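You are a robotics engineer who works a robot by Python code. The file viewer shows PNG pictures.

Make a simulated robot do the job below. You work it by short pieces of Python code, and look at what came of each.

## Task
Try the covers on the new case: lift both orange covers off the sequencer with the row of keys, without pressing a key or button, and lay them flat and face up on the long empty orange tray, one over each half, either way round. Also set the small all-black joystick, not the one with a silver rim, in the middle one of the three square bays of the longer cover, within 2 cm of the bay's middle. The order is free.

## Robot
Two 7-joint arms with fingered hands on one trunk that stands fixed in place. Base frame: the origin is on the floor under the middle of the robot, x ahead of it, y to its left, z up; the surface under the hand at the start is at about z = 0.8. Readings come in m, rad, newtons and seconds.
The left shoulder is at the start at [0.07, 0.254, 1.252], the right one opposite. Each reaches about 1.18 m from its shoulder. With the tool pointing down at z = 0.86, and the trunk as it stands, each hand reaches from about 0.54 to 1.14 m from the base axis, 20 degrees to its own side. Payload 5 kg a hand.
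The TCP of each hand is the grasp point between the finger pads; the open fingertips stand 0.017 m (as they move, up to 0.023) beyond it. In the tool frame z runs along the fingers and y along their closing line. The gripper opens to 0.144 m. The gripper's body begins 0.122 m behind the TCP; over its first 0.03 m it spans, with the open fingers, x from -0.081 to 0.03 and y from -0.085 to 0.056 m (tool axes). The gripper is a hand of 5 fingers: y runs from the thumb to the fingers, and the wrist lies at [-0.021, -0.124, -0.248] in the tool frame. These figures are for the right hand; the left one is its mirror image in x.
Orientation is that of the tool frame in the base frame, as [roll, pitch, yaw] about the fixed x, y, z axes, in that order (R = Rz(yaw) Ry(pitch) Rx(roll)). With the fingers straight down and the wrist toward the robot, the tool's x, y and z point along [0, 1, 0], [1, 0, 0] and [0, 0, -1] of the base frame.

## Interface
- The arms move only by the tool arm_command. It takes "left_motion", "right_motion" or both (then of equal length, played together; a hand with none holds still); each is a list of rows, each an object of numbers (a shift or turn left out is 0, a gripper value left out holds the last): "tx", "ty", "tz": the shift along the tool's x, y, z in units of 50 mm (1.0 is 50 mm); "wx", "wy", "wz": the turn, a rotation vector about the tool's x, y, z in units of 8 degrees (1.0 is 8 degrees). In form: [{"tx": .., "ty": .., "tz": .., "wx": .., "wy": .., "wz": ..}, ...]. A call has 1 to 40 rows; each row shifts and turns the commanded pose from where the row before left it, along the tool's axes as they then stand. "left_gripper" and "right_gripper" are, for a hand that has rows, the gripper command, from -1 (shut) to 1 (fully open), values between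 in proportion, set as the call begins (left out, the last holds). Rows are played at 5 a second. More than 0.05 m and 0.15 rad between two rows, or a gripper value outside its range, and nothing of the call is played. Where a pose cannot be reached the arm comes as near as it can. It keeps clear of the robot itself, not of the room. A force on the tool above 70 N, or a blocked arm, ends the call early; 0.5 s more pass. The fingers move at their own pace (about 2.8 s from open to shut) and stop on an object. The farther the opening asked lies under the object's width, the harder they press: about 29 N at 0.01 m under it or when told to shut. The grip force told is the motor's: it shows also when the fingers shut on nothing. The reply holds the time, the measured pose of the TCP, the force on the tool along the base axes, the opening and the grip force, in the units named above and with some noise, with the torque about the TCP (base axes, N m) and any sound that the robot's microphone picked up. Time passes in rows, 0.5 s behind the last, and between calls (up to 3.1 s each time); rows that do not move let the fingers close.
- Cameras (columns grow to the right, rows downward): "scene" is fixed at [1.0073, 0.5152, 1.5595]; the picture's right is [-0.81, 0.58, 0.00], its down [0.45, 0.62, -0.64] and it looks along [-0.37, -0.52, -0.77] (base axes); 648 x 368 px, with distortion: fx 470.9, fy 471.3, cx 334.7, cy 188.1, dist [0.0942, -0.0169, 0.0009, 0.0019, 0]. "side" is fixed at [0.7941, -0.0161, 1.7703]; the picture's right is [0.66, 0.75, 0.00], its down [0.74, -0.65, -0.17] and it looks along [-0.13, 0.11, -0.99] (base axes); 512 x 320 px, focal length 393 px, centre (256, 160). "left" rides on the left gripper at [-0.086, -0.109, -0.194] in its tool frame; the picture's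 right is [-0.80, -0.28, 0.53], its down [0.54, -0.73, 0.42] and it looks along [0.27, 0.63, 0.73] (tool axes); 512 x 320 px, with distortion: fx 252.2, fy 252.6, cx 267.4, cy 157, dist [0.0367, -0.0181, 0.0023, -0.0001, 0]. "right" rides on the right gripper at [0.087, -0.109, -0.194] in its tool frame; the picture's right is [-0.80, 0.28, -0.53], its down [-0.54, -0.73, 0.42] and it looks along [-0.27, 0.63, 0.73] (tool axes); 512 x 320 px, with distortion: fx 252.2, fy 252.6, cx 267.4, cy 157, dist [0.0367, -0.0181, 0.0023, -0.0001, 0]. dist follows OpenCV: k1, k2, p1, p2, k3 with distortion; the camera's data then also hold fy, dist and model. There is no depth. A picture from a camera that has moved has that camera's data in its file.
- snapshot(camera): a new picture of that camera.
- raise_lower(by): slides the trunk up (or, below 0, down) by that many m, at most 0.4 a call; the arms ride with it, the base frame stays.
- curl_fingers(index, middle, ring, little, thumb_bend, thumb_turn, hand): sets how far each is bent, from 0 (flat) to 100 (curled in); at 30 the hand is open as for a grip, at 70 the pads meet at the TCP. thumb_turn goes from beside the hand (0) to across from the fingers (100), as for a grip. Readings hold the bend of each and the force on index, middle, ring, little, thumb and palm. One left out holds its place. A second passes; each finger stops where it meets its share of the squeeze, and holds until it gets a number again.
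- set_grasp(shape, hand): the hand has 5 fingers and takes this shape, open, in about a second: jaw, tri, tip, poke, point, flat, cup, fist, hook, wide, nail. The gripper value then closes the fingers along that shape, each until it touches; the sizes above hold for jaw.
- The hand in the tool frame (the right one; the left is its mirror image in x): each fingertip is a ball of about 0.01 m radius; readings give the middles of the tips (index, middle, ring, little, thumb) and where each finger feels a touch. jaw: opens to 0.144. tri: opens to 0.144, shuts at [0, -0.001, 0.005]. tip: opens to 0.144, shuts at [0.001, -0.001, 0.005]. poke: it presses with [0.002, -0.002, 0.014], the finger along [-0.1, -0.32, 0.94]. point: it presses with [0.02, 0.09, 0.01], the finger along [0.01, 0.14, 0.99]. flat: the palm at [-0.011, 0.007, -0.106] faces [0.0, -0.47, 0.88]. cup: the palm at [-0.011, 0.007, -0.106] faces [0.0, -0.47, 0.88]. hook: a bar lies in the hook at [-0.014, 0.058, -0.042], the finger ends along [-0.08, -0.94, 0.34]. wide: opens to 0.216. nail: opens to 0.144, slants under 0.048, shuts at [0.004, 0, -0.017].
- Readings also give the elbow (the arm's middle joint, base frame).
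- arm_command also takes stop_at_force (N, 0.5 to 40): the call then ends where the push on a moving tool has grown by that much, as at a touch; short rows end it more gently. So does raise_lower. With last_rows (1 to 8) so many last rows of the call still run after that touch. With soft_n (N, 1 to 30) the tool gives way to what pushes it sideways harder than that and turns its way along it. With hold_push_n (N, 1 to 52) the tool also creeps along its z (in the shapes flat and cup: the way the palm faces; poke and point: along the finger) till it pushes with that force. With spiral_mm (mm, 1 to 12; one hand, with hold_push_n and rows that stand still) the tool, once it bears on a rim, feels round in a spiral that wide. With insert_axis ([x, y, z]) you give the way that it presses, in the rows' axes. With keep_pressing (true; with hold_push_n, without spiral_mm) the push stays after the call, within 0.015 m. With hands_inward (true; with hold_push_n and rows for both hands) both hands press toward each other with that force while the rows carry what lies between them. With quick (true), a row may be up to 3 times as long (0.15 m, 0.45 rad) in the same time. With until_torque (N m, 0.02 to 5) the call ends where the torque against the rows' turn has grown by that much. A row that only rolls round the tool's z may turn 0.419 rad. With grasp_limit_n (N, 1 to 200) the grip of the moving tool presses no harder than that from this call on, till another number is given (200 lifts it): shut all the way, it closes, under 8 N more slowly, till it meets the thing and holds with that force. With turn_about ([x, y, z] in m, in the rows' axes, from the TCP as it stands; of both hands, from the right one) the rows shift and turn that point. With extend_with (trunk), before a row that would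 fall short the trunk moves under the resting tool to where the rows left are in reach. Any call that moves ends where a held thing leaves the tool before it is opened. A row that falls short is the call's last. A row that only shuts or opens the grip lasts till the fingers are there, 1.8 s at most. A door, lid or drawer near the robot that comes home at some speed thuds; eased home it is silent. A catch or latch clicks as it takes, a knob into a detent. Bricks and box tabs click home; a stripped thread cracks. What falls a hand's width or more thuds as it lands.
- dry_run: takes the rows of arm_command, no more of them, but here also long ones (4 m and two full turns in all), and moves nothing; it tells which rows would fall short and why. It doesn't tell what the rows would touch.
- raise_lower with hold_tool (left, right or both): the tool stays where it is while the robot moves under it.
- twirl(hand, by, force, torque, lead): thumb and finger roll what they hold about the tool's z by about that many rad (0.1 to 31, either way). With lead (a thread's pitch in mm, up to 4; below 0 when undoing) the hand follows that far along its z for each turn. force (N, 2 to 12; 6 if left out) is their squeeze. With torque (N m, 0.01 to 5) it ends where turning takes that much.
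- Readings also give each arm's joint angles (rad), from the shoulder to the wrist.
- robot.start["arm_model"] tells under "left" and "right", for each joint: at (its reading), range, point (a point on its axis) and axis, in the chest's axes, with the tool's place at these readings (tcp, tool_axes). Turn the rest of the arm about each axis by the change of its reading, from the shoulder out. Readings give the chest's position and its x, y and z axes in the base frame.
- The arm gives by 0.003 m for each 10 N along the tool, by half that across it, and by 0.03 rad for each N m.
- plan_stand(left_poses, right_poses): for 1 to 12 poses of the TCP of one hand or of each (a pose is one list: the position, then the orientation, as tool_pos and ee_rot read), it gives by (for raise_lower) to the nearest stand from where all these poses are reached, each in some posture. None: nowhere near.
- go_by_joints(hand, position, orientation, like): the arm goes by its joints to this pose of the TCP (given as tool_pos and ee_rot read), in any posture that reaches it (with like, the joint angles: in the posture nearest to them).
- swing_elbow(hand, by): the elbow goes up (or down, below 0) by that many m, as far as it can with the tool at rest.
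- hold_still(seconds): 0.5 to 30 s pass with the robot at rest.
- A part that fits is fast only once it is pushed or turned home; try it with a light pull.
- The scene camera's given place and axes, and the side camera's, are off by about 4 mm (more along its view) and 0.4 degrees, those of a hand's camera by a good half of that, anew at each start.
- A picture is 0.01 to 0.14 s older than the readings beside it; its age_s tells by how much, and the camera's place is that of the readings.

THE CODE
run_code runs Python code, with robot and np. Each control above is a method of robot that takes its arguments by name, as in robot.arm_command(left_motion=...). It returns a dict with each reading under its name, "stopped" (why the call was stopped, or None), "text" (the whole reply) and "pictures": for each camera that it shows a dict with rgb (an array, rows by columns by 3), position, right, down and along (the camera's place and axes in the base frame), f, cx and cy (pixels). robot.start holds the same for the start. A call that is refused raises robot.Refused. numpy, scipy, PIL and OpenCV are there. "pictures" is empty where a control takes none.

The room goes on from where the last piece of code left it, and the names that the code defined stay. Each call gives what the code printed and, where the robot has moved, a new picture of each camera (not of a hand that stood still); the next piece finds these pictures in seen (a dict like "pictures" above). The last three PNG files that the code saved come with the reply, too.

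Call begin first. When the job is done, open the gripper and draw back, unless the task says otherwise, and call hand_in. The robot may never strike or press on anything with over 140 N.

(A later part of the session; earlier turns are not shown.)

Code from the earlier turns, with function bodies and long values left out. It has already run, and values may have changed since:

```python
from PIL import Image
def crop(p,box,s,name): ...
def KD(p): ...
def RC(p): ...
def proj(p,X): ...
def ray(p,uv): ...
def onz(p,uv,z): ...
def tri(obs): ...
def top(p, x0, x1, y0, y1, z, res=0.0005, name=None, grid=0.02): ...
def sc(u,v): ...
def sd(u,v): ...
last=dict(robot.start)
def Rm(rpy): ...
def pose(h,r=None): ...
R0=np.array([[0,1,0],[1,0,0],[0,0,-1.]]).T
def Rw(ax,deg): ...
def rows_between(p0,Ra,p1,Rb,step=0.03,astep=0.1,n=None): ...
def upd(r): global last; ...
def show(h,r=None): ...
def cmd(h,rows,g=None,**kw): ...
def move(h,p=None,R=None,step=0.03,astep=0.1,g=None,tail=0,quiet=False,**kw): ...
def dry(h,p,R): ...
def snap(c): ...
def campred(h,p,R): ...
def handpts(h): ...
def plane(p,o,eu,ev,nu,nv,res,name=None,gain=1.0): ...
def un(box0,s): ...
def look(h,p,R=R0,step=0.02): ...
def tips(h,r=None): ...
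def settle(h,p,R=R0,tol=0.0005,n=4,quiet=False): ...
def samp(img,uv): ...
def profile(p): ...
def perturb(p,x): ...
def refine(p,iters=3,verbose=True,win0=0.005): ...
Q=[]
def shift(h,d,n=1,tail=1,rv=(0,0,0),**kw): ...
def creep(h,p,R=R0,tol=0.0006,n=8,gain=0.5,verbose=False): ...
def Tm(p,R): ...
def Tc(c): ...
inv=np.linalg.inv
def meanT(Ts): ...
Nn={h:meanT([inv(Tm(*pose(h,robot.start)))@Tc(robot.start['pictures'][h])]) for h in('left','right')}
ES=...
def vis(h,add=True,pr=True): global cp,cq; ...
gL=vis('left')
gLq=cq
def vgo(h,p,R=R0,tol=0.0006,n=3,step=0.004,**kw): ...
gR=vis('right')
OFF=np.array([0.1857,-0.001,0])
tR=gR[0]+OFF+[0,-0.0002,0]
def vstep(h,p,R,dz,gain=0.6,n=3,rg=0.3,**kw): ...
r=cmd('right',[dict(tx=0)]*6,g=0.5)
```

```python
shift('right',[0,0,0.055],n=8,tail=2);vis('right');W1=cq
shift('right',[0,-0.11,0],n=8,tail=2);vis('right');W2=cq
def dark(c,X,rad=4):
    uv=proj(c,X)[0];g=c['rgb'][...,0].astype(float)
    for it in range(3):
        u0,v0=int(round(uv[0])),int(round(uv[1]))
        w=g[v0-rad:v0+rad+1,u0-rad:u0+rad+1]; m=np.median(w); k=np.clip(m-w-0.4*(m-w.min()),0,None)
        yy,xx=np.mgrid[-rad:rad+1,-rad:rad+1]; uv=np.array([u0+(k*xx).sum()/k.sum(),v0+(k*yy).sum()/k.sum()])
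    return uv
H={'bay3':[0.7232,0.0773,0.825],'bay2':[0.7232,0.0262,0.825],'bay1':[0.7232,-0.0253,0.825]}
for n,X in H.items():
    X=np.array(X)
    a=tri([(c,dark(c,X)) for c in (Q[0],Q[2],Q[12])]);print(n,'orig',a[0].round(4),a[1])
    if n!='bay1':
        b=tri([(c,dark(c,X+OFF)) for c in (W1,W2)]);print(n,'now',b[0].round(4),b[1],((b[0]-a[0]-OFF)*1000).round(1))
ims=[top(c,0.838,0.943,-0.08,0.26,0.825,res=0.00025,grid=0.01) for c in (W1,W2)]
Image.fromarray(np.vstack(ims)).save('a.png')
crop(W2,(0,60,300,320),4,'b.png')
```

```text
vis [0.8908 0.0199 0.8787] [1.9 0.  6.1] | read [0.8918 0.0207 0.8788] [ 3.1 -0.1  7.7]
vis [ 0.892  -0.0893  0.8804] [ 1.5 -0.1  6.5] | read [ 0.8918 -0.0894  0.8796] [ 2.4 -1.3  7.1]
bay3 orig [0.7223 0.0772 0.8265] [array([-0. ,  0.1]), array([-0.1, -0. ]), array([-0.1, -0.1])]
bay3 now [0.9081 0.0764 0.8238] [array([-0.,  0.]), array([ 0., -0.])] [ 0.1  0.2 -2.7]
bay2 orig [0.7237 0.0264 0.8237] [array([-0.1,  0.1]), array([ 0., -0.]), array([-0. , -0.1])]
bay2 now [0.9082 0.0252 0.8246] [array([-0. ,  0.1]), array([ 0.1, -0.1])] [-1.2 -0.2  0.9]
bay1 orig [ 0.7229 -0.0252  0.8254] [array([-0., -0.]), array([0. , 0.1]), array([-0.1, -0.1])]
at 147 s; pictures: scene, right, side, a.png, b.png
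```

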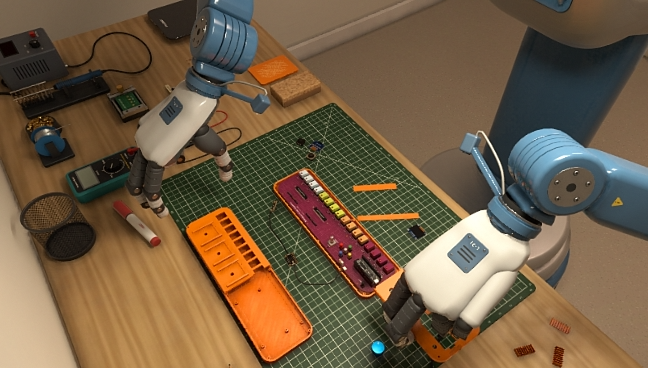

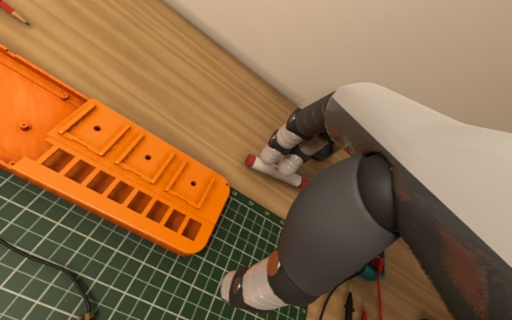

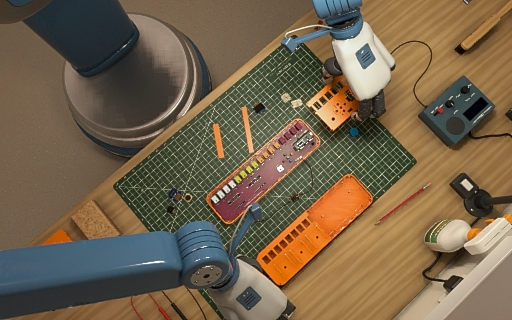

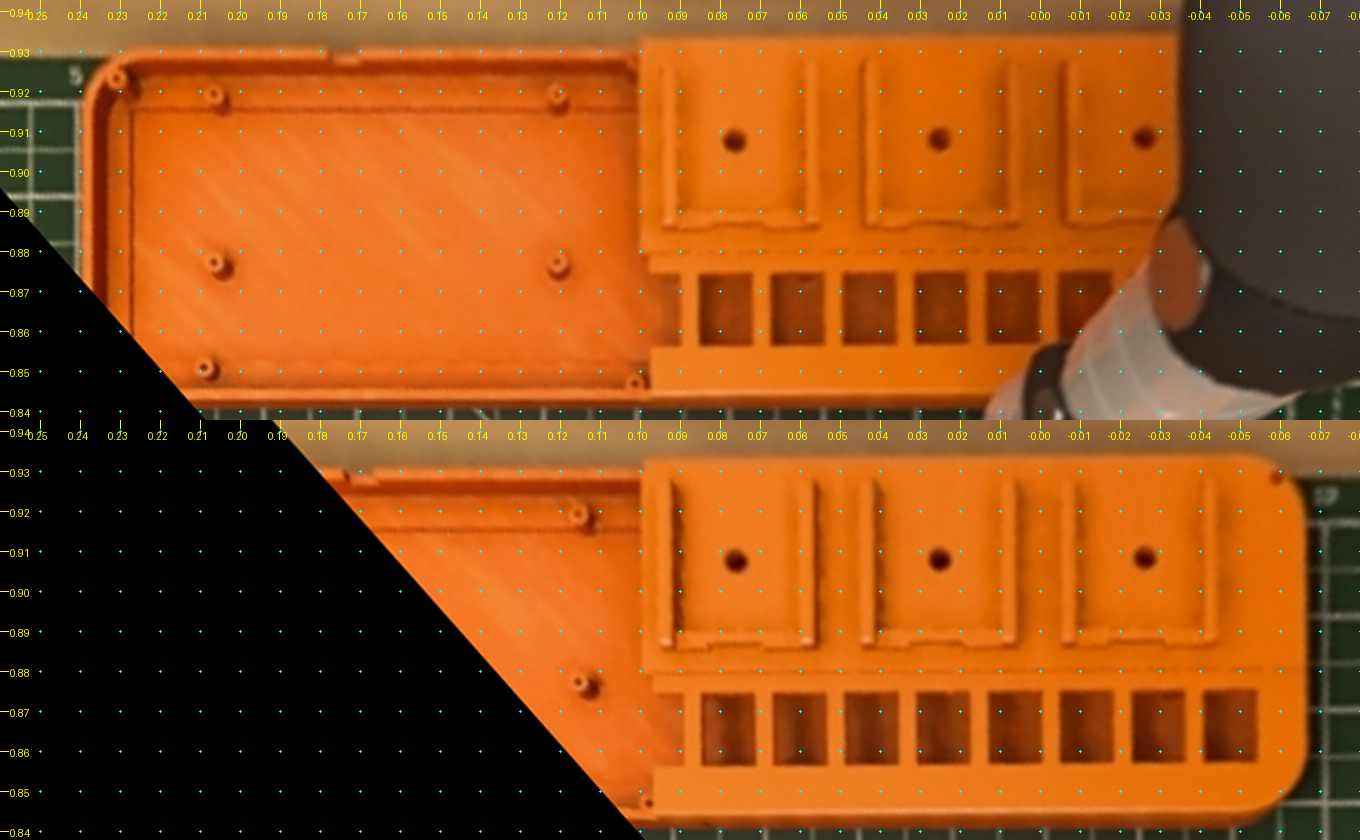

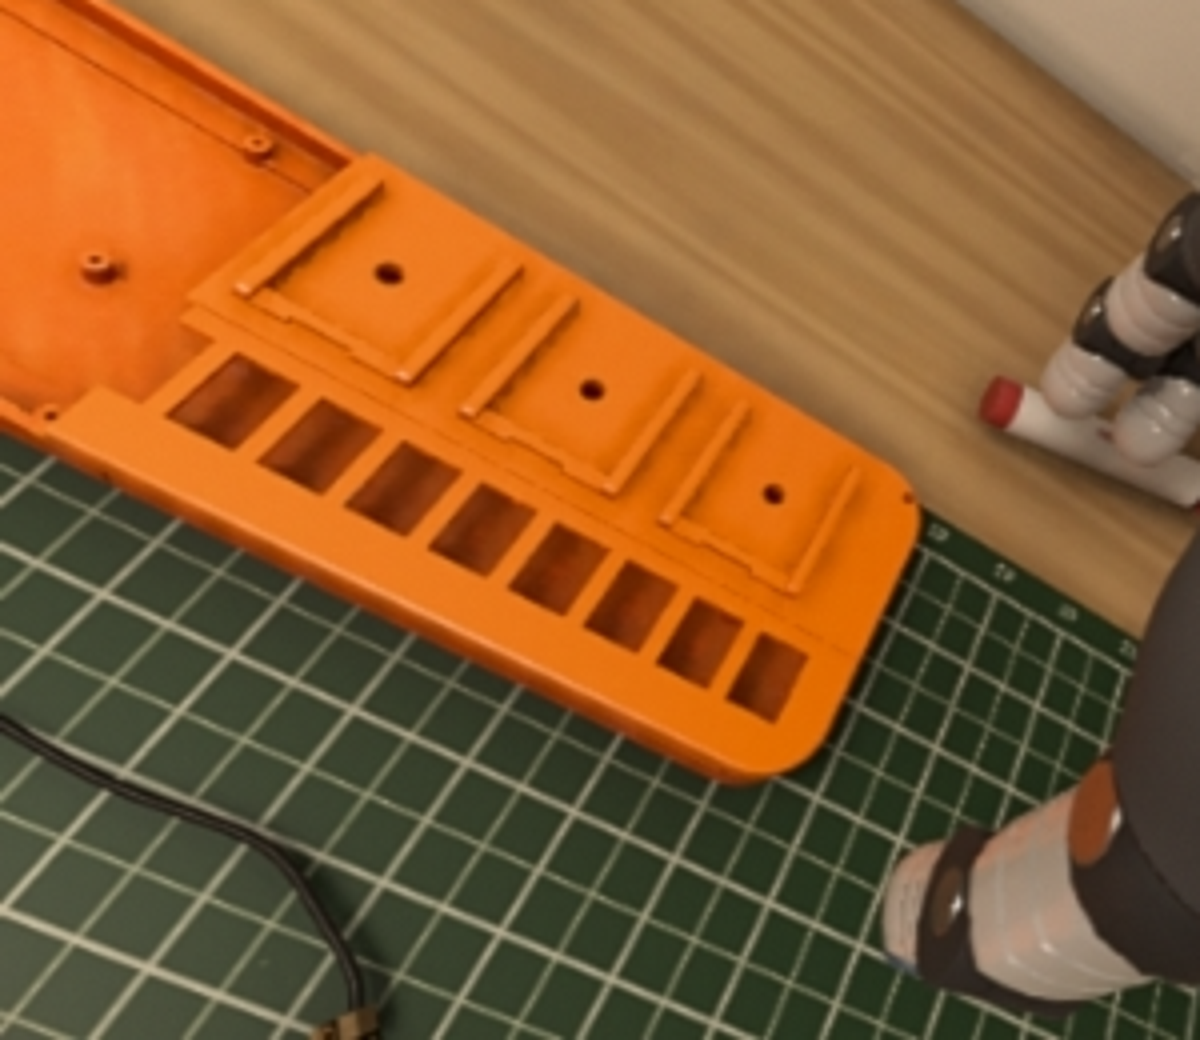

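```python
move('right',[0.70,-0.19,0.91],R0)
tL=gL[0]+OFF+[-0.0003,0.0006,-0.0007];print(tL)
p0,_=vis('left')
shift('left',tL+[0,0.004,0.045]-p0,n=22,tail=2);show('left');vis('left')
vgo('left',tL+[0,0.001,0.016],gL[1],n=1,stop_at_force=3)
a=Image.fromarray(gLq['rgb']).crop((220,100,420,300)).resize((800,800),Image.BICUBIC);b=Image.fromarray(cp['rgb']).crop((220,100,420,300)).resize((800,800),Image.BICUBIC)
Image.fromarray(np.hstack([a,b])).save('a.png')
```

```text
right t 149.5 pos [ 0.699  -0.1887  0.9099] rpy [-3.139  0.     1.571] F [-0.1, 0.2, 0.0] op 0.1074 gf 0.0 ff [0.1, 0.1, 0.0, 0.0, 0.1, 0.0] stop None
[0.89000762 0.17593777 0.82685568]
vis [0.7046 0.3366 0.8879] [ 0.3  3.  -0.3] | read [0.7047 0.3371 0.889 ] [1.1 4.4 0.1]
left t 154.5 pos [0.889  0.1792 0.8742] rpy [-3.139e+00 -1.000e-03  1.571e+00] F [-0.2, -0.3, -0.9] op 0.0869 gf 5.7 ff [2.5, 3.1, 0.0, 0.0, 5.6, 0.1] stop None
vis [0.8894 0.179  0.8738] [3.3 5.6 0.7] | read [0.8885 0.1793 0.8747] [2.7 3.9 1.4]
vis [0.8893 0.179  0.8738] [3.2 5.4 0.7] | read [0.8885 0.1793 0.8747] [2.7 3.9 1.4]
vis [0.8897 0.177  0.8422] [-2.7 -4.2  0.3] | read [0.8909 0.1774 0.8425] [-1.7 -4.4 -0. ]
at 157 s; pictures: scene, right, left, side, a.png
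```

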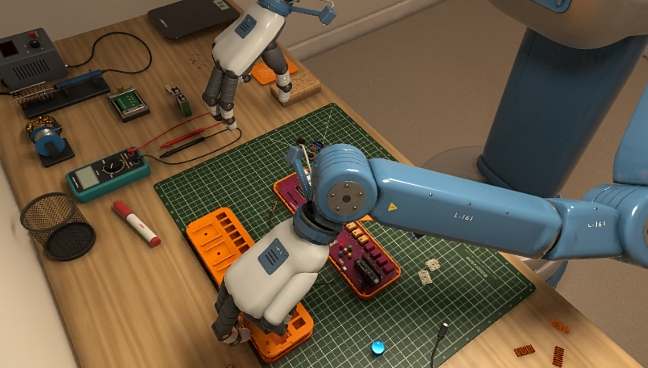

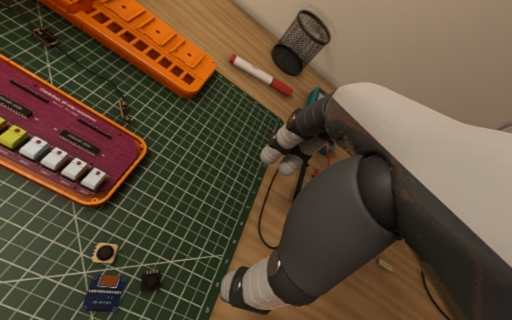

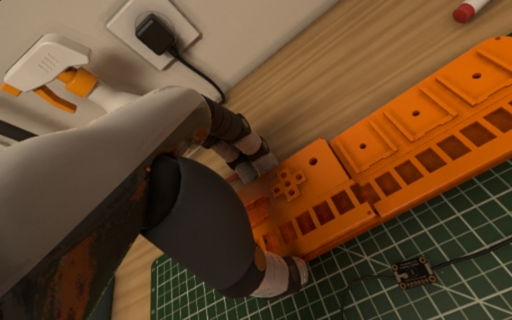

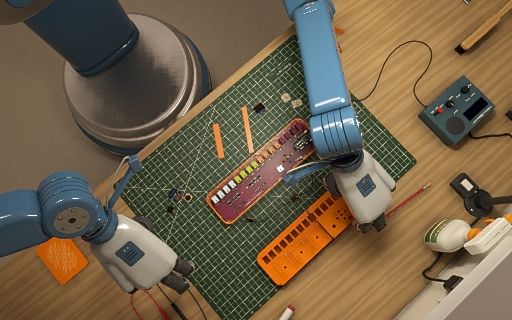

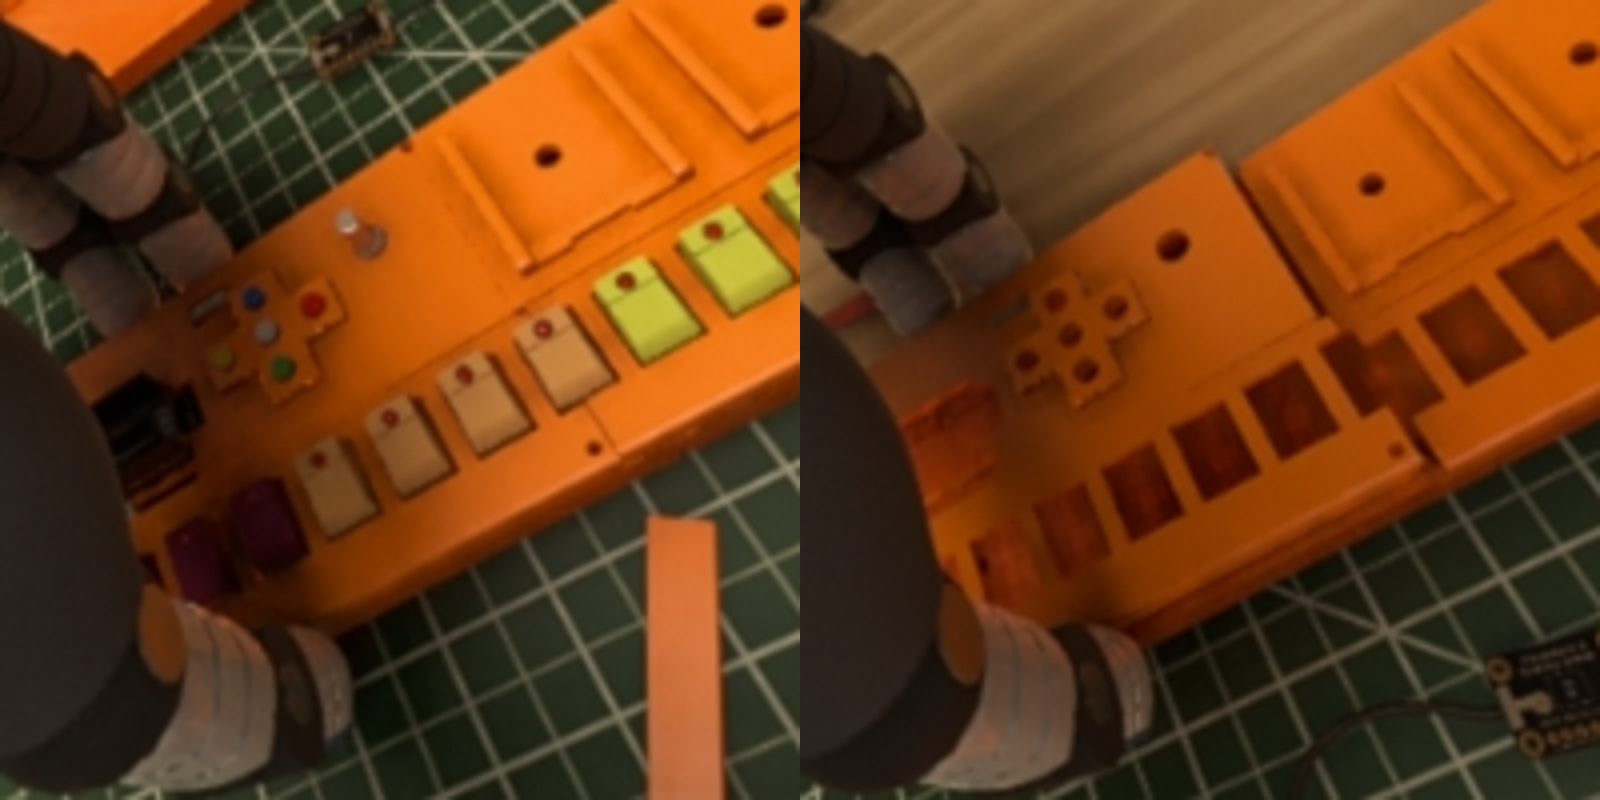

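```python
t2=tL+[0,0.0005,0]
vstep('left',t2,gL[1],-0.005,gain=0.7,rg=0.6,stop_at_force=2.5)
vstep('left',t2,gL[1],-0.004,gain=0.6,rg=0.3,stop_at_force=2.5)
vstep('left',t2,gL[1],-0.003,gain=0.6,rg=0.2,stop_at_force=2.5)
b=Image.fromarray(cp['rgb']).crop((220,100,420,300)).resize((800,800),Image.BICUBIC)
Image.fromarray(np.hstack([a,b])).save('a.png')
```

```text
err mm [ 0.3  0.2 10. ] mrad [-4.  -3.8 -0. ] F [0.0, 0.6, -0.6] [2.5, 3.1, 0.0, 0.0, 5.5, 0.0] None
err mm [0.2 0.1 5.6] mrad [1.8 2.8 0.1] F [-0.2, 0.3, 0.0] [2.5, 3.1, 0.0, 0.1, 5.6, 0.0] None
err mm [-0.6  0.3  2.8] mrad [1.3 2.5 0.1] F [0.0, 0.0, 0.0] [2.6, 3.2, 0.0, 0.0, 5.5, 0.0] None
at 161 s; pictures: scene, left, side, a.png
```

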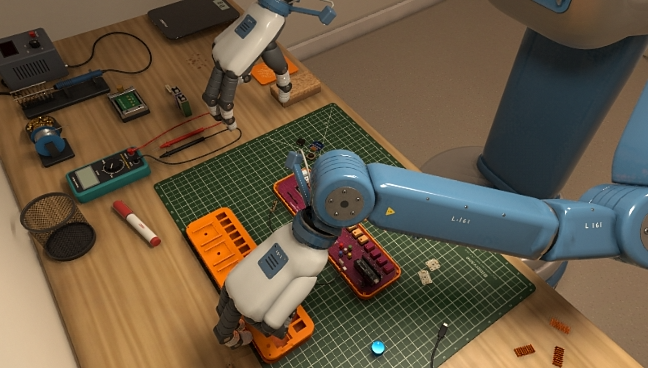

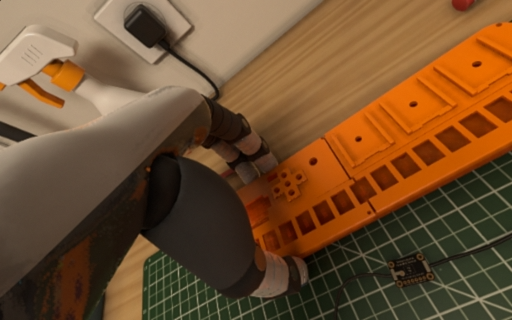

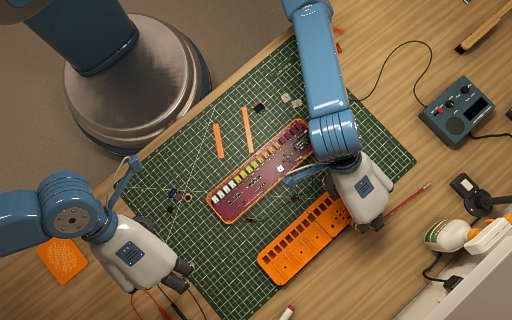

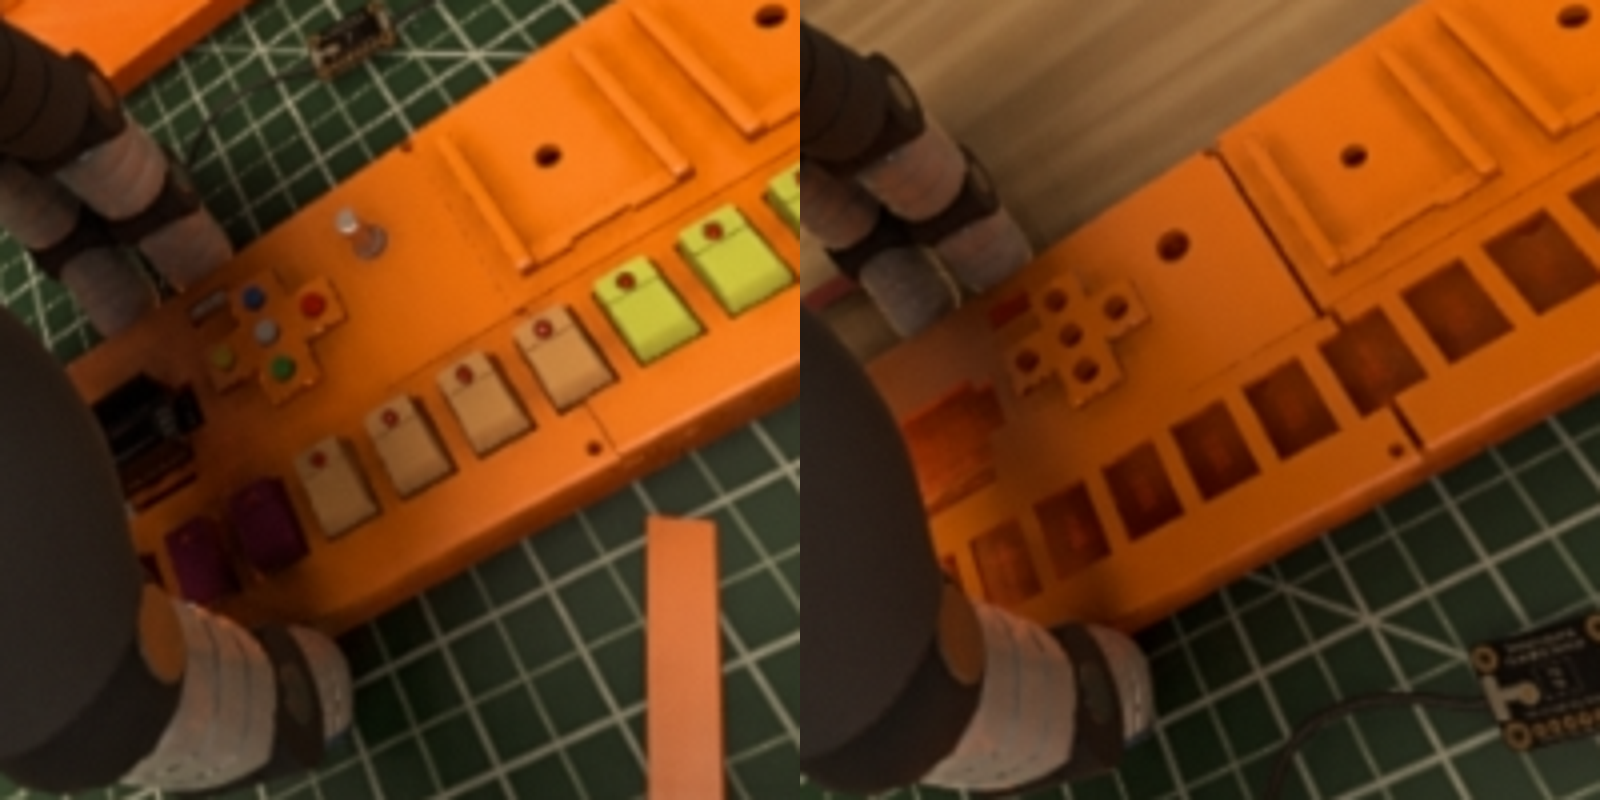

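```python
t3=tL+[0.0004,0.0001,0]
vstep('left',t3,gL[1],-0.0015,gain=0.8,rg=0,stop_at_force=2.5)
for i in range(4):
    r=vstep('left',t3,gL[1],-0.001,gain=0.4,rg=0,stop_at_force=2.5)
    r2=upd(robot.hold_still(seconds=1.5));print(r2['left_force'])
    if r['stopped'] or r2['left_force'][2]>1.2: break
vis('left')
b=Image.fromarray(cp['rgb']).crop((220,100,420,300)).resize((800,800),Image.BICUBIC)
Image.fromarray(np.hstack([a,b])).save('a.png')
```

```text
err mm [0.4 0.3 1.3] mrad [1.4 2.7 0. ] F [-0.2, -0.1, 0.1] [2.3, 3.0, 0.0, 0.0, 5.1, 0.0] None
err mm [0.6 0.5 0.9] mrad [ 1.2  2.9 -0. ] F [0.5, 0.3, 0.1] [2.4, 3.0, 0.0, 0.0, 5.3, 0.0] None
[0.5, -0.4, -0.5]
err mm [ 0.4 -0.2 -0.3] mrad [1.1 2.8 0.3] F [0.4, 0.1, 0.8] [2.5, 3.2, 0.1, 0.0, 4.9, 0.1] None
[0.7, -0.3, 0.8]
err mm [-0.1  0.2 -0.1] mrad [ 0.7 -0.1 -0.6] F [1.0, -0.8, 1.2] [2.9, 3.3, 0.0, 0.1, 4.7, 0.0] None
[1.3, -1.3, 0.3]
err mm [ 0.4  0.3 -0.7] mrad [ 0.9  1.2 -0.6] F [0.6, -0.7, 2.7] [2.5, 2.9, 0.0, 0.0, 5.1, 0.0] None
[0.7, 0.2, 2.9]
vis [0.8908 0.1763 0.8262] [ 2.6  3.  -0.5] | read [0.8902 0.1754 0.8267] [ 2.8  2.6 -0.7]
at 174 s; pictures: scene, left, side, a.png
```

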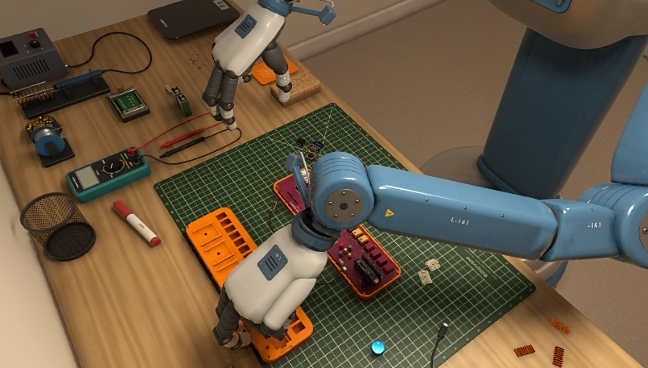

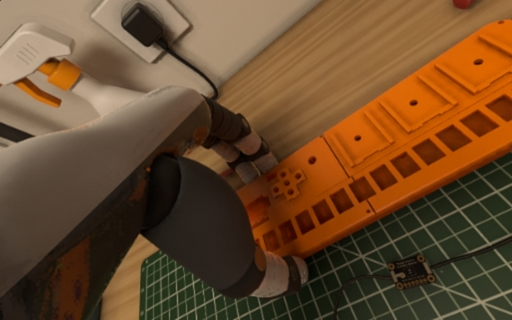

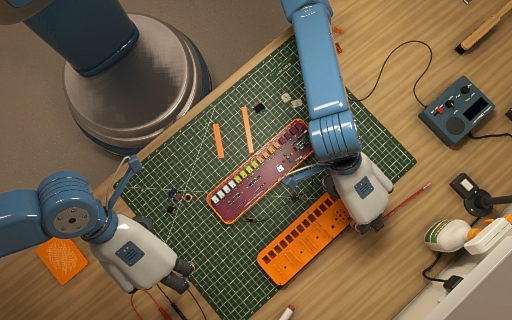

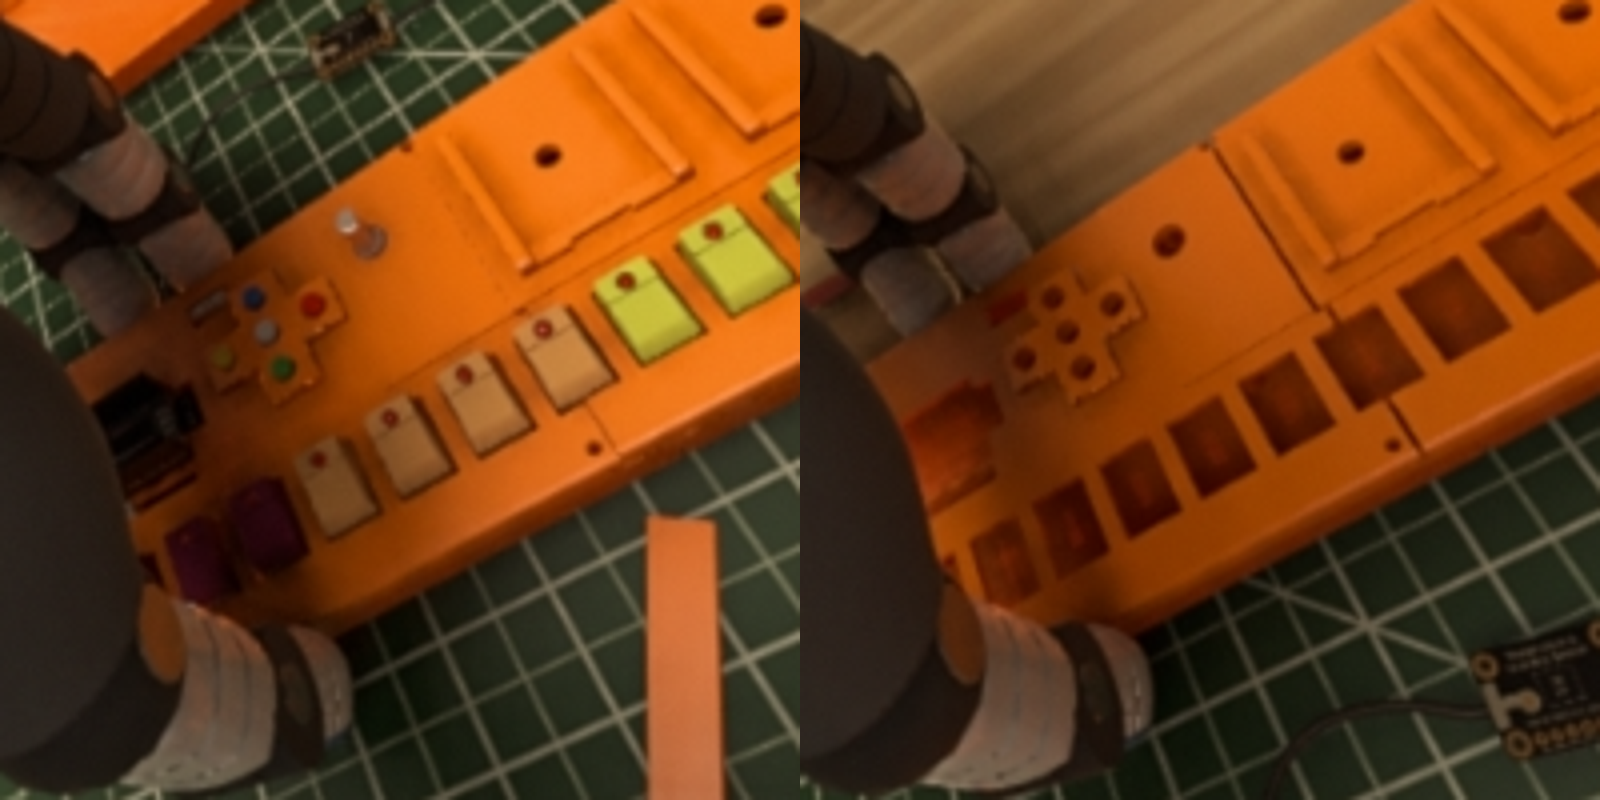

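```python
r=cmd('left',[dict(tx=0)]*6,g=0.5);show('left')
shift('left',[0,0,0.06],n=10,tail=2);vis('left');W3=cq
shift('left',[-0.02,0.10,0],n=8,tail=2);vis('left');W4=cq
ims=[top(c,0.838,0.943,-0.08,0.26,0.8245,res=0.00025,grid=0.01) for c in (W3,W4)]
Image.fromarray(np.vstack(ims)).save('a.png')
crop(W4,(230,20,512,280),4,'b.png')
crop(snap('scene'),(170,190,340,368),6,'c.png')
```

```text
left t 176.4 pos [0.8911 0.177  0.8241] rpy [-3.134e+00 -2.000e-03  1.569e+00] F [-0.5, -0.1, 1.1] op 0.1093 gf 0.1 ff [0.0, 0.1, 0.0, 0.0, 0.0, 0.0] stop None
vis [0.8911 0.1763 0.885 ] [ 2.8  4.8 -0.3] | read [0.8906 0.1776 0.8853] [3.6 4.9 0.5]
vis [0.8709 0.2765 0.8845] [ 1.   5.5 -1.2] | read [0.8701 0.2771 0.8852] [ 0.4  5.6 -1. ]
at 181 s; pictures: scene, left, side, a.png, b.png, c.png
```

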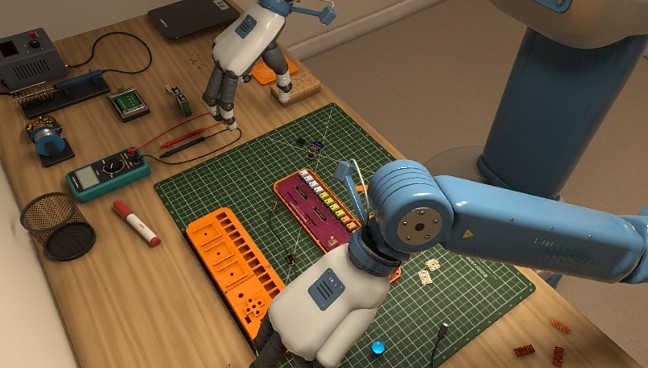

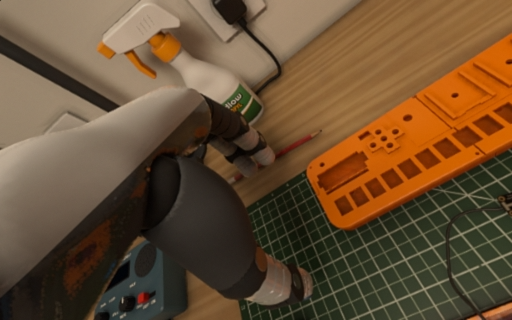

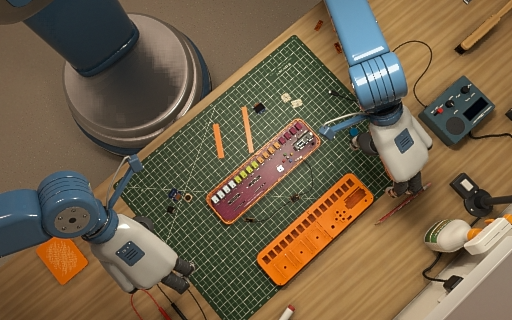

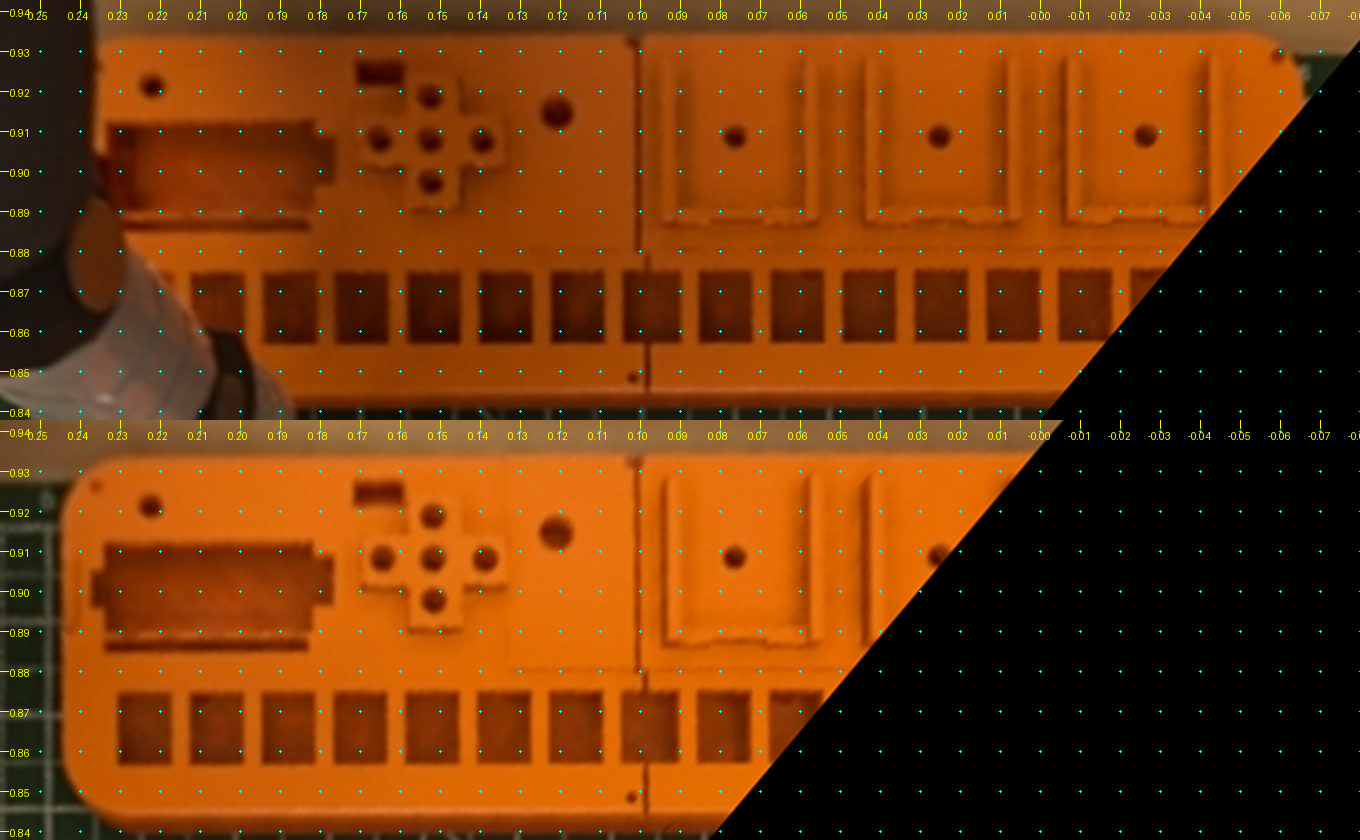

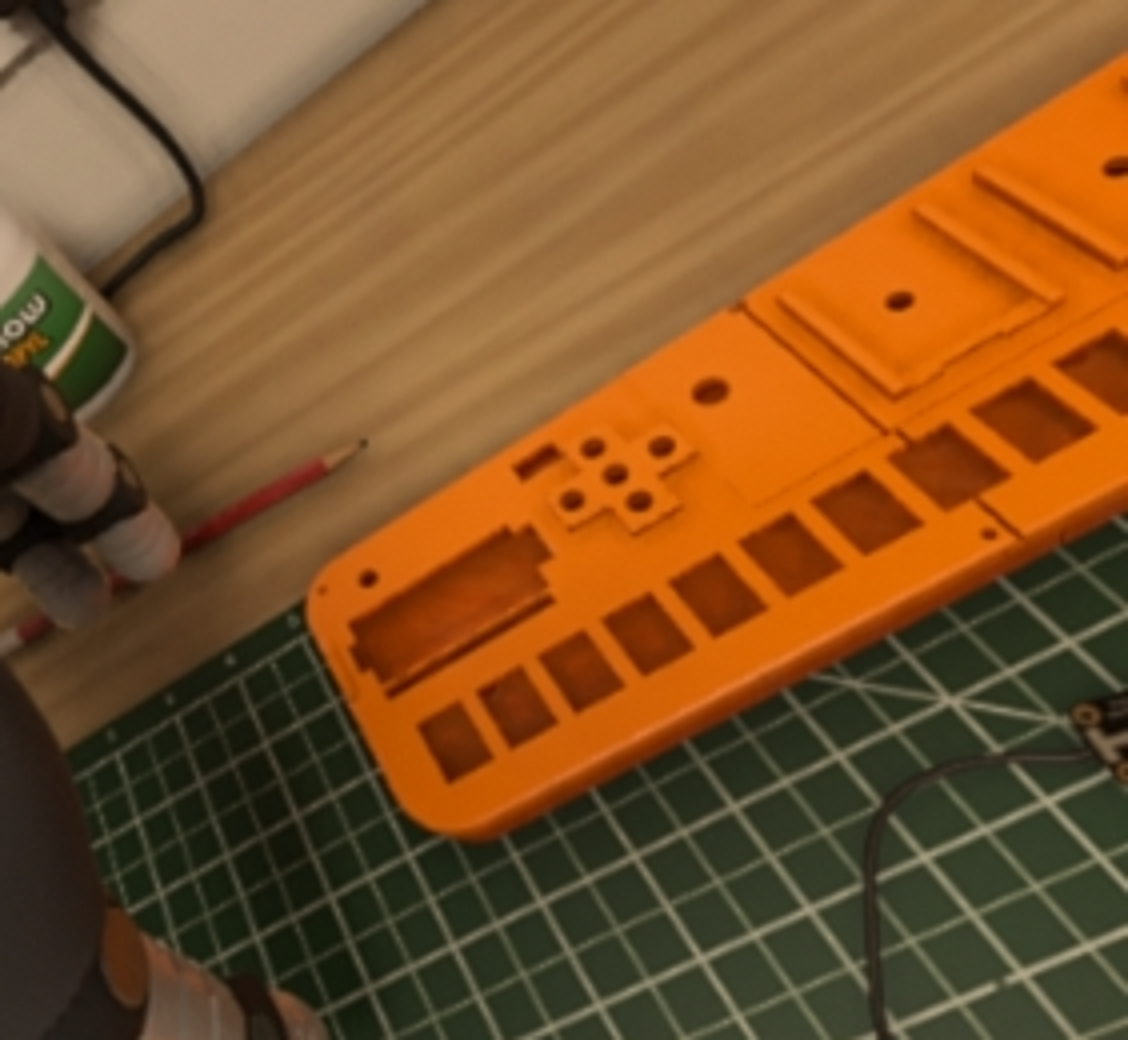

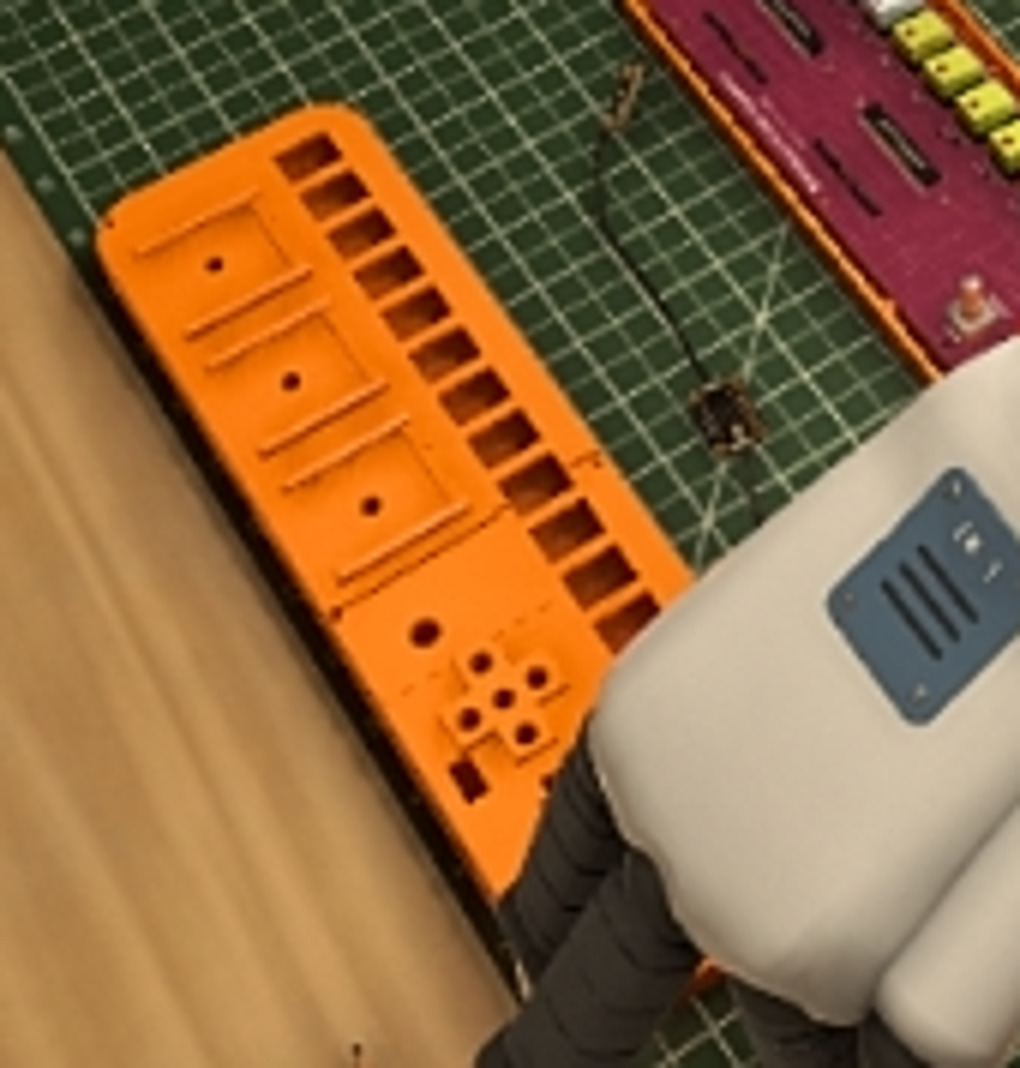

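```python
move('left',[0.80,0.30,0.96],R0,quiet=True);move('left',[0.72,0.39,1.03],R0)
upd(robot.set_grasp(shape='tip',hand='right'))
J=[]
def lookq(h,p,R=R0):
    move(h,p,R,step=0.02,tail=2,quiet=True); c=refine(snap(h)); return c
cmd('right',[dict(tx=0)]*6,g=-0.55);print(last['right_fingertips'],last['right_opening'])
J.append(lookq('right',[0.66,-0.19,0.87]))
J.append(lookq('right',[0.64,-0.165,0.85]))
R=Rw('y',-35)@R0
dry('right',[0.70,-0.19,0.87],R)
J.append(lookq('right',[0.70,-0.19,0.87],R))
def around(c,X,half=22,s=14):
    u,v=proj(c,X)[0];u=int(round(u));v=int(round(v))
    im=Image.fromarray((255*(c['rgb']/255.)**0.6).astype(np.uint8)).crop((u-half,v-half,u+half,v+half)).resize((2*half*s,2*half*s),Image.BICUBIC);print((u-half,v-half));return np.array(im)
Image.fromarray(np.hstack([around(c,[0.628,-0.143,0.807],s=12) for c in J])).save('a.png')
```

```text
left t 183.9 pos [0.7203 0.3903 1.0301] rpy [3.14  0.007 1.563] F [0.1, 0.1, -0.8] op 0.1094 gf 0.0 ff [0.0, 0.0, 0.0, 0.0, 0.1, 0.0] stop None
[[0.0001, 0.0269, 0.0058], [-0.0112, -0.0054, -0.0662], [-0.0348, -0.0099, -0.0783], [-0.0528, -0.0109, -0.0877], [0.0005, -0.0268, 0.0041]] 0.0321
n 1330 med px 0.068 dpos mm [-0.1 -0.4  0.5] drot mrad [ 2.9  0.4 -0.2]
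n 1327 med px 0.067 dpos mm [0.5 0.4 0.4] drot mrad [ 3.6  0.3 -1.9]
right hand would fall short: row 3, 4, 5 (row 3: joint 5 at its end (1 is at the shoulder); short by 0.011 m and 0.105 rad; another posture of the arm reaches the last pose; with extend_with the robot looks for a place from which the rows are in reach)
right fingertips at the last pose, as now bent (base frame): [[0.724, -0.19, 0.88], [0.657, -0.202, 0.921], [0.646, -0.226, 0.928], [0.64, -0.243, 0.935], [0.679, -0.19, 0.851]]
  !! right hand out of reach, approached as far as the arm can: row 4 (row 4: joint 5 at its end (1 is at the shoulder); short by 0.009 m and 0.087 rad)
n 1114 med px 0.073 dpos mm [ 0.2 -0.7  0.5] drot mrad [5.9 0.4 1.1]
(157, 211)
(199, 203)
(170, 234)
at 192 s; pictures: scene, right, left, side, a.png
```

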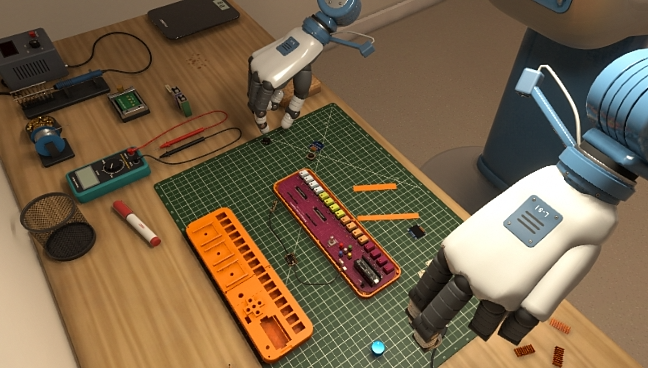

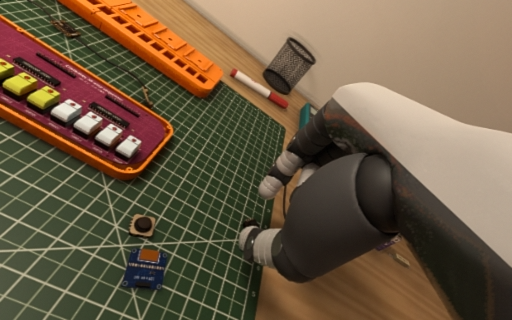

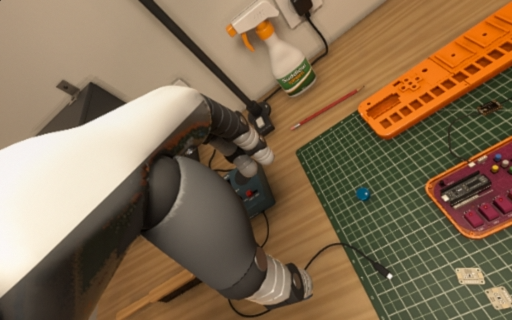

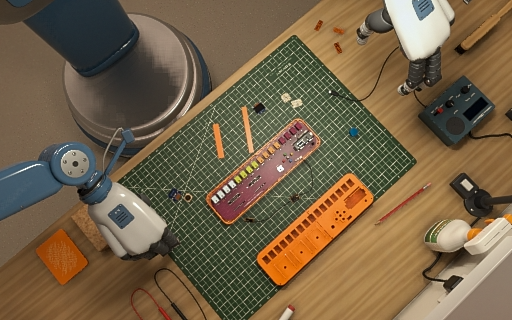

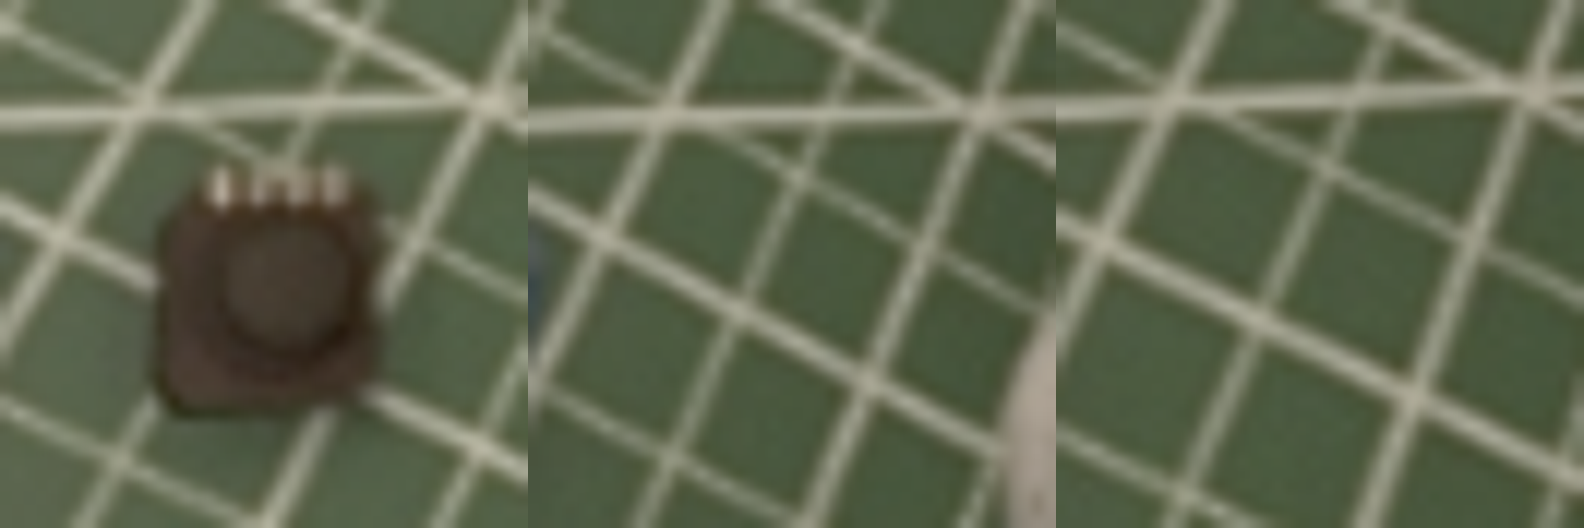

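```python
for c in J: print(c['position'].round(4),(Tc(c)@inv(meanT(ES['right']))@inv(Nn['right']))[:3,3].round(4))
show('right');print(tips('right').round(4));print(last['right_joint angles'],last['right_elbow'])
print(last['text'])
Image.fromarray(np.vstack([c['rgb'] for c in J])).resize((1024,1920),Image.BICUBIC).save('a.png')
crop(snap('scene'),(220,80,350,180),8,'b.png')
```

```text
[ 0.551  -0.1066  1.0658] [ 0.6591 -0.1927  0.8715]
[ 0.5337 -0.0766  1.0429] [ 0.6415 -0.1631  0.8486]
[ 0.5117 -0.0916  1.0169] [ 0.667  -0.1763  0.8571]
right t 192.3 pos [ 0.6663 -0.1763  0.8578] rpy [ 2.879e+00 -2.000e-03  1.578e+00] F [0.9, -0.4, -0.1] op 0.0321 gf 0.1 ff [0.0, 0.1, 0.0, 0.0, 0.0, 0.0] stop None
[[ 0.6938 -0.176   0.8592]
 [ 0.644  -0.1878  0.9203]
 [ 0.6367 -0.2115  0.9308]
 [ 0.6334 -0.2295  0.9396]
 [ 0.6415 -0.176   0.8469]]
[1.822, 0.733, -2.372, 2.255, -2.868, 1.183, -1.091] [0.4295, -0.5506, 1.3202]
clock: 192.3
left_tool_pos: [0.7213, 0.3907, 1.0315]
left_ee_rot: [-3.138, 0.003, 1.564]
left_force: [-0.4, -0.3, 0.3]
left_ft_torque: [0.01, 0.0, -0.02]
left_opening: 0.1094
left_gripper_force: 0.1
left_shape: tri
left_bend: [40.0, 40.0, 95.0, 96.0, 39.0, 99.0]
left_finger forces: [0.0, 0.1, 0.0, 0.1, 0.0, 0.0]
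left_fingertips: [[-0.0118, 0.0643, 0.0064], [0.0121, 0.0644, 0.0061], [0.0351, -0.0101, -0.0783], [0.0522, -0.0117, -0.088], [0.0002, -0.0649, 0.0054]]
left_joint angles: [0.723, 0.941, -0.387, 2.002, 0.894, -1.599, 0.567]
left_elbow: [0.2834, 0.6237, 1.059]
right_tool_pos: [0.6663, -0.1763, 0.8578]
right_ee_rot: [2.879, -0.002, 1.578]
right_force: [0.9, -0.4, -0.1]
right_ft_torque: [0.03, 0.01, -0.04]
right_opening: 0.0321
right_gripper_force: 0.1
right_shape: tip
right_bend: [60.0, 93.0, 95.0, 96.0, 62.0, 100.0]
right_finger forces: [0.0, 0.1, 0.0, 0.0, 0.0, 0.0]
right_fingertips: [[0.0001, 0.0269, 0.0058], [-0.0112, -0.0054, -0.0662], [-0.0348, -0.0099, -0.0783], [-0.0528, -0.0109, -0.0877], [0.0005, -0.0268, 0.0041]]
right_joint angles: [1.822, 0.733, -2.372, 2.255, -2.868, 1.183, -1.091]
right_elbow: [0.4295, -0.5506, 1.3202]
right hand out of reach, approached as far as the arm can: row 4 (row 4: joint 5 at its end (1 is at the shoulder); short by 0.009 m and 0.087 rad)
right joints allow a turn about the tool's z of: [5.236, 0.0]
trunk travel left (down, up): [-0.353, 0.587]
chest position: [0.0067, 0.0007, 1.2529]
chest axes: [[1.0, -0.0001, -0.0053], [0.0001, 1.0, -0.0007], [0.0053, 0.0007, 1.0]]
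at 192 s; pictures: a.png, b.png
```

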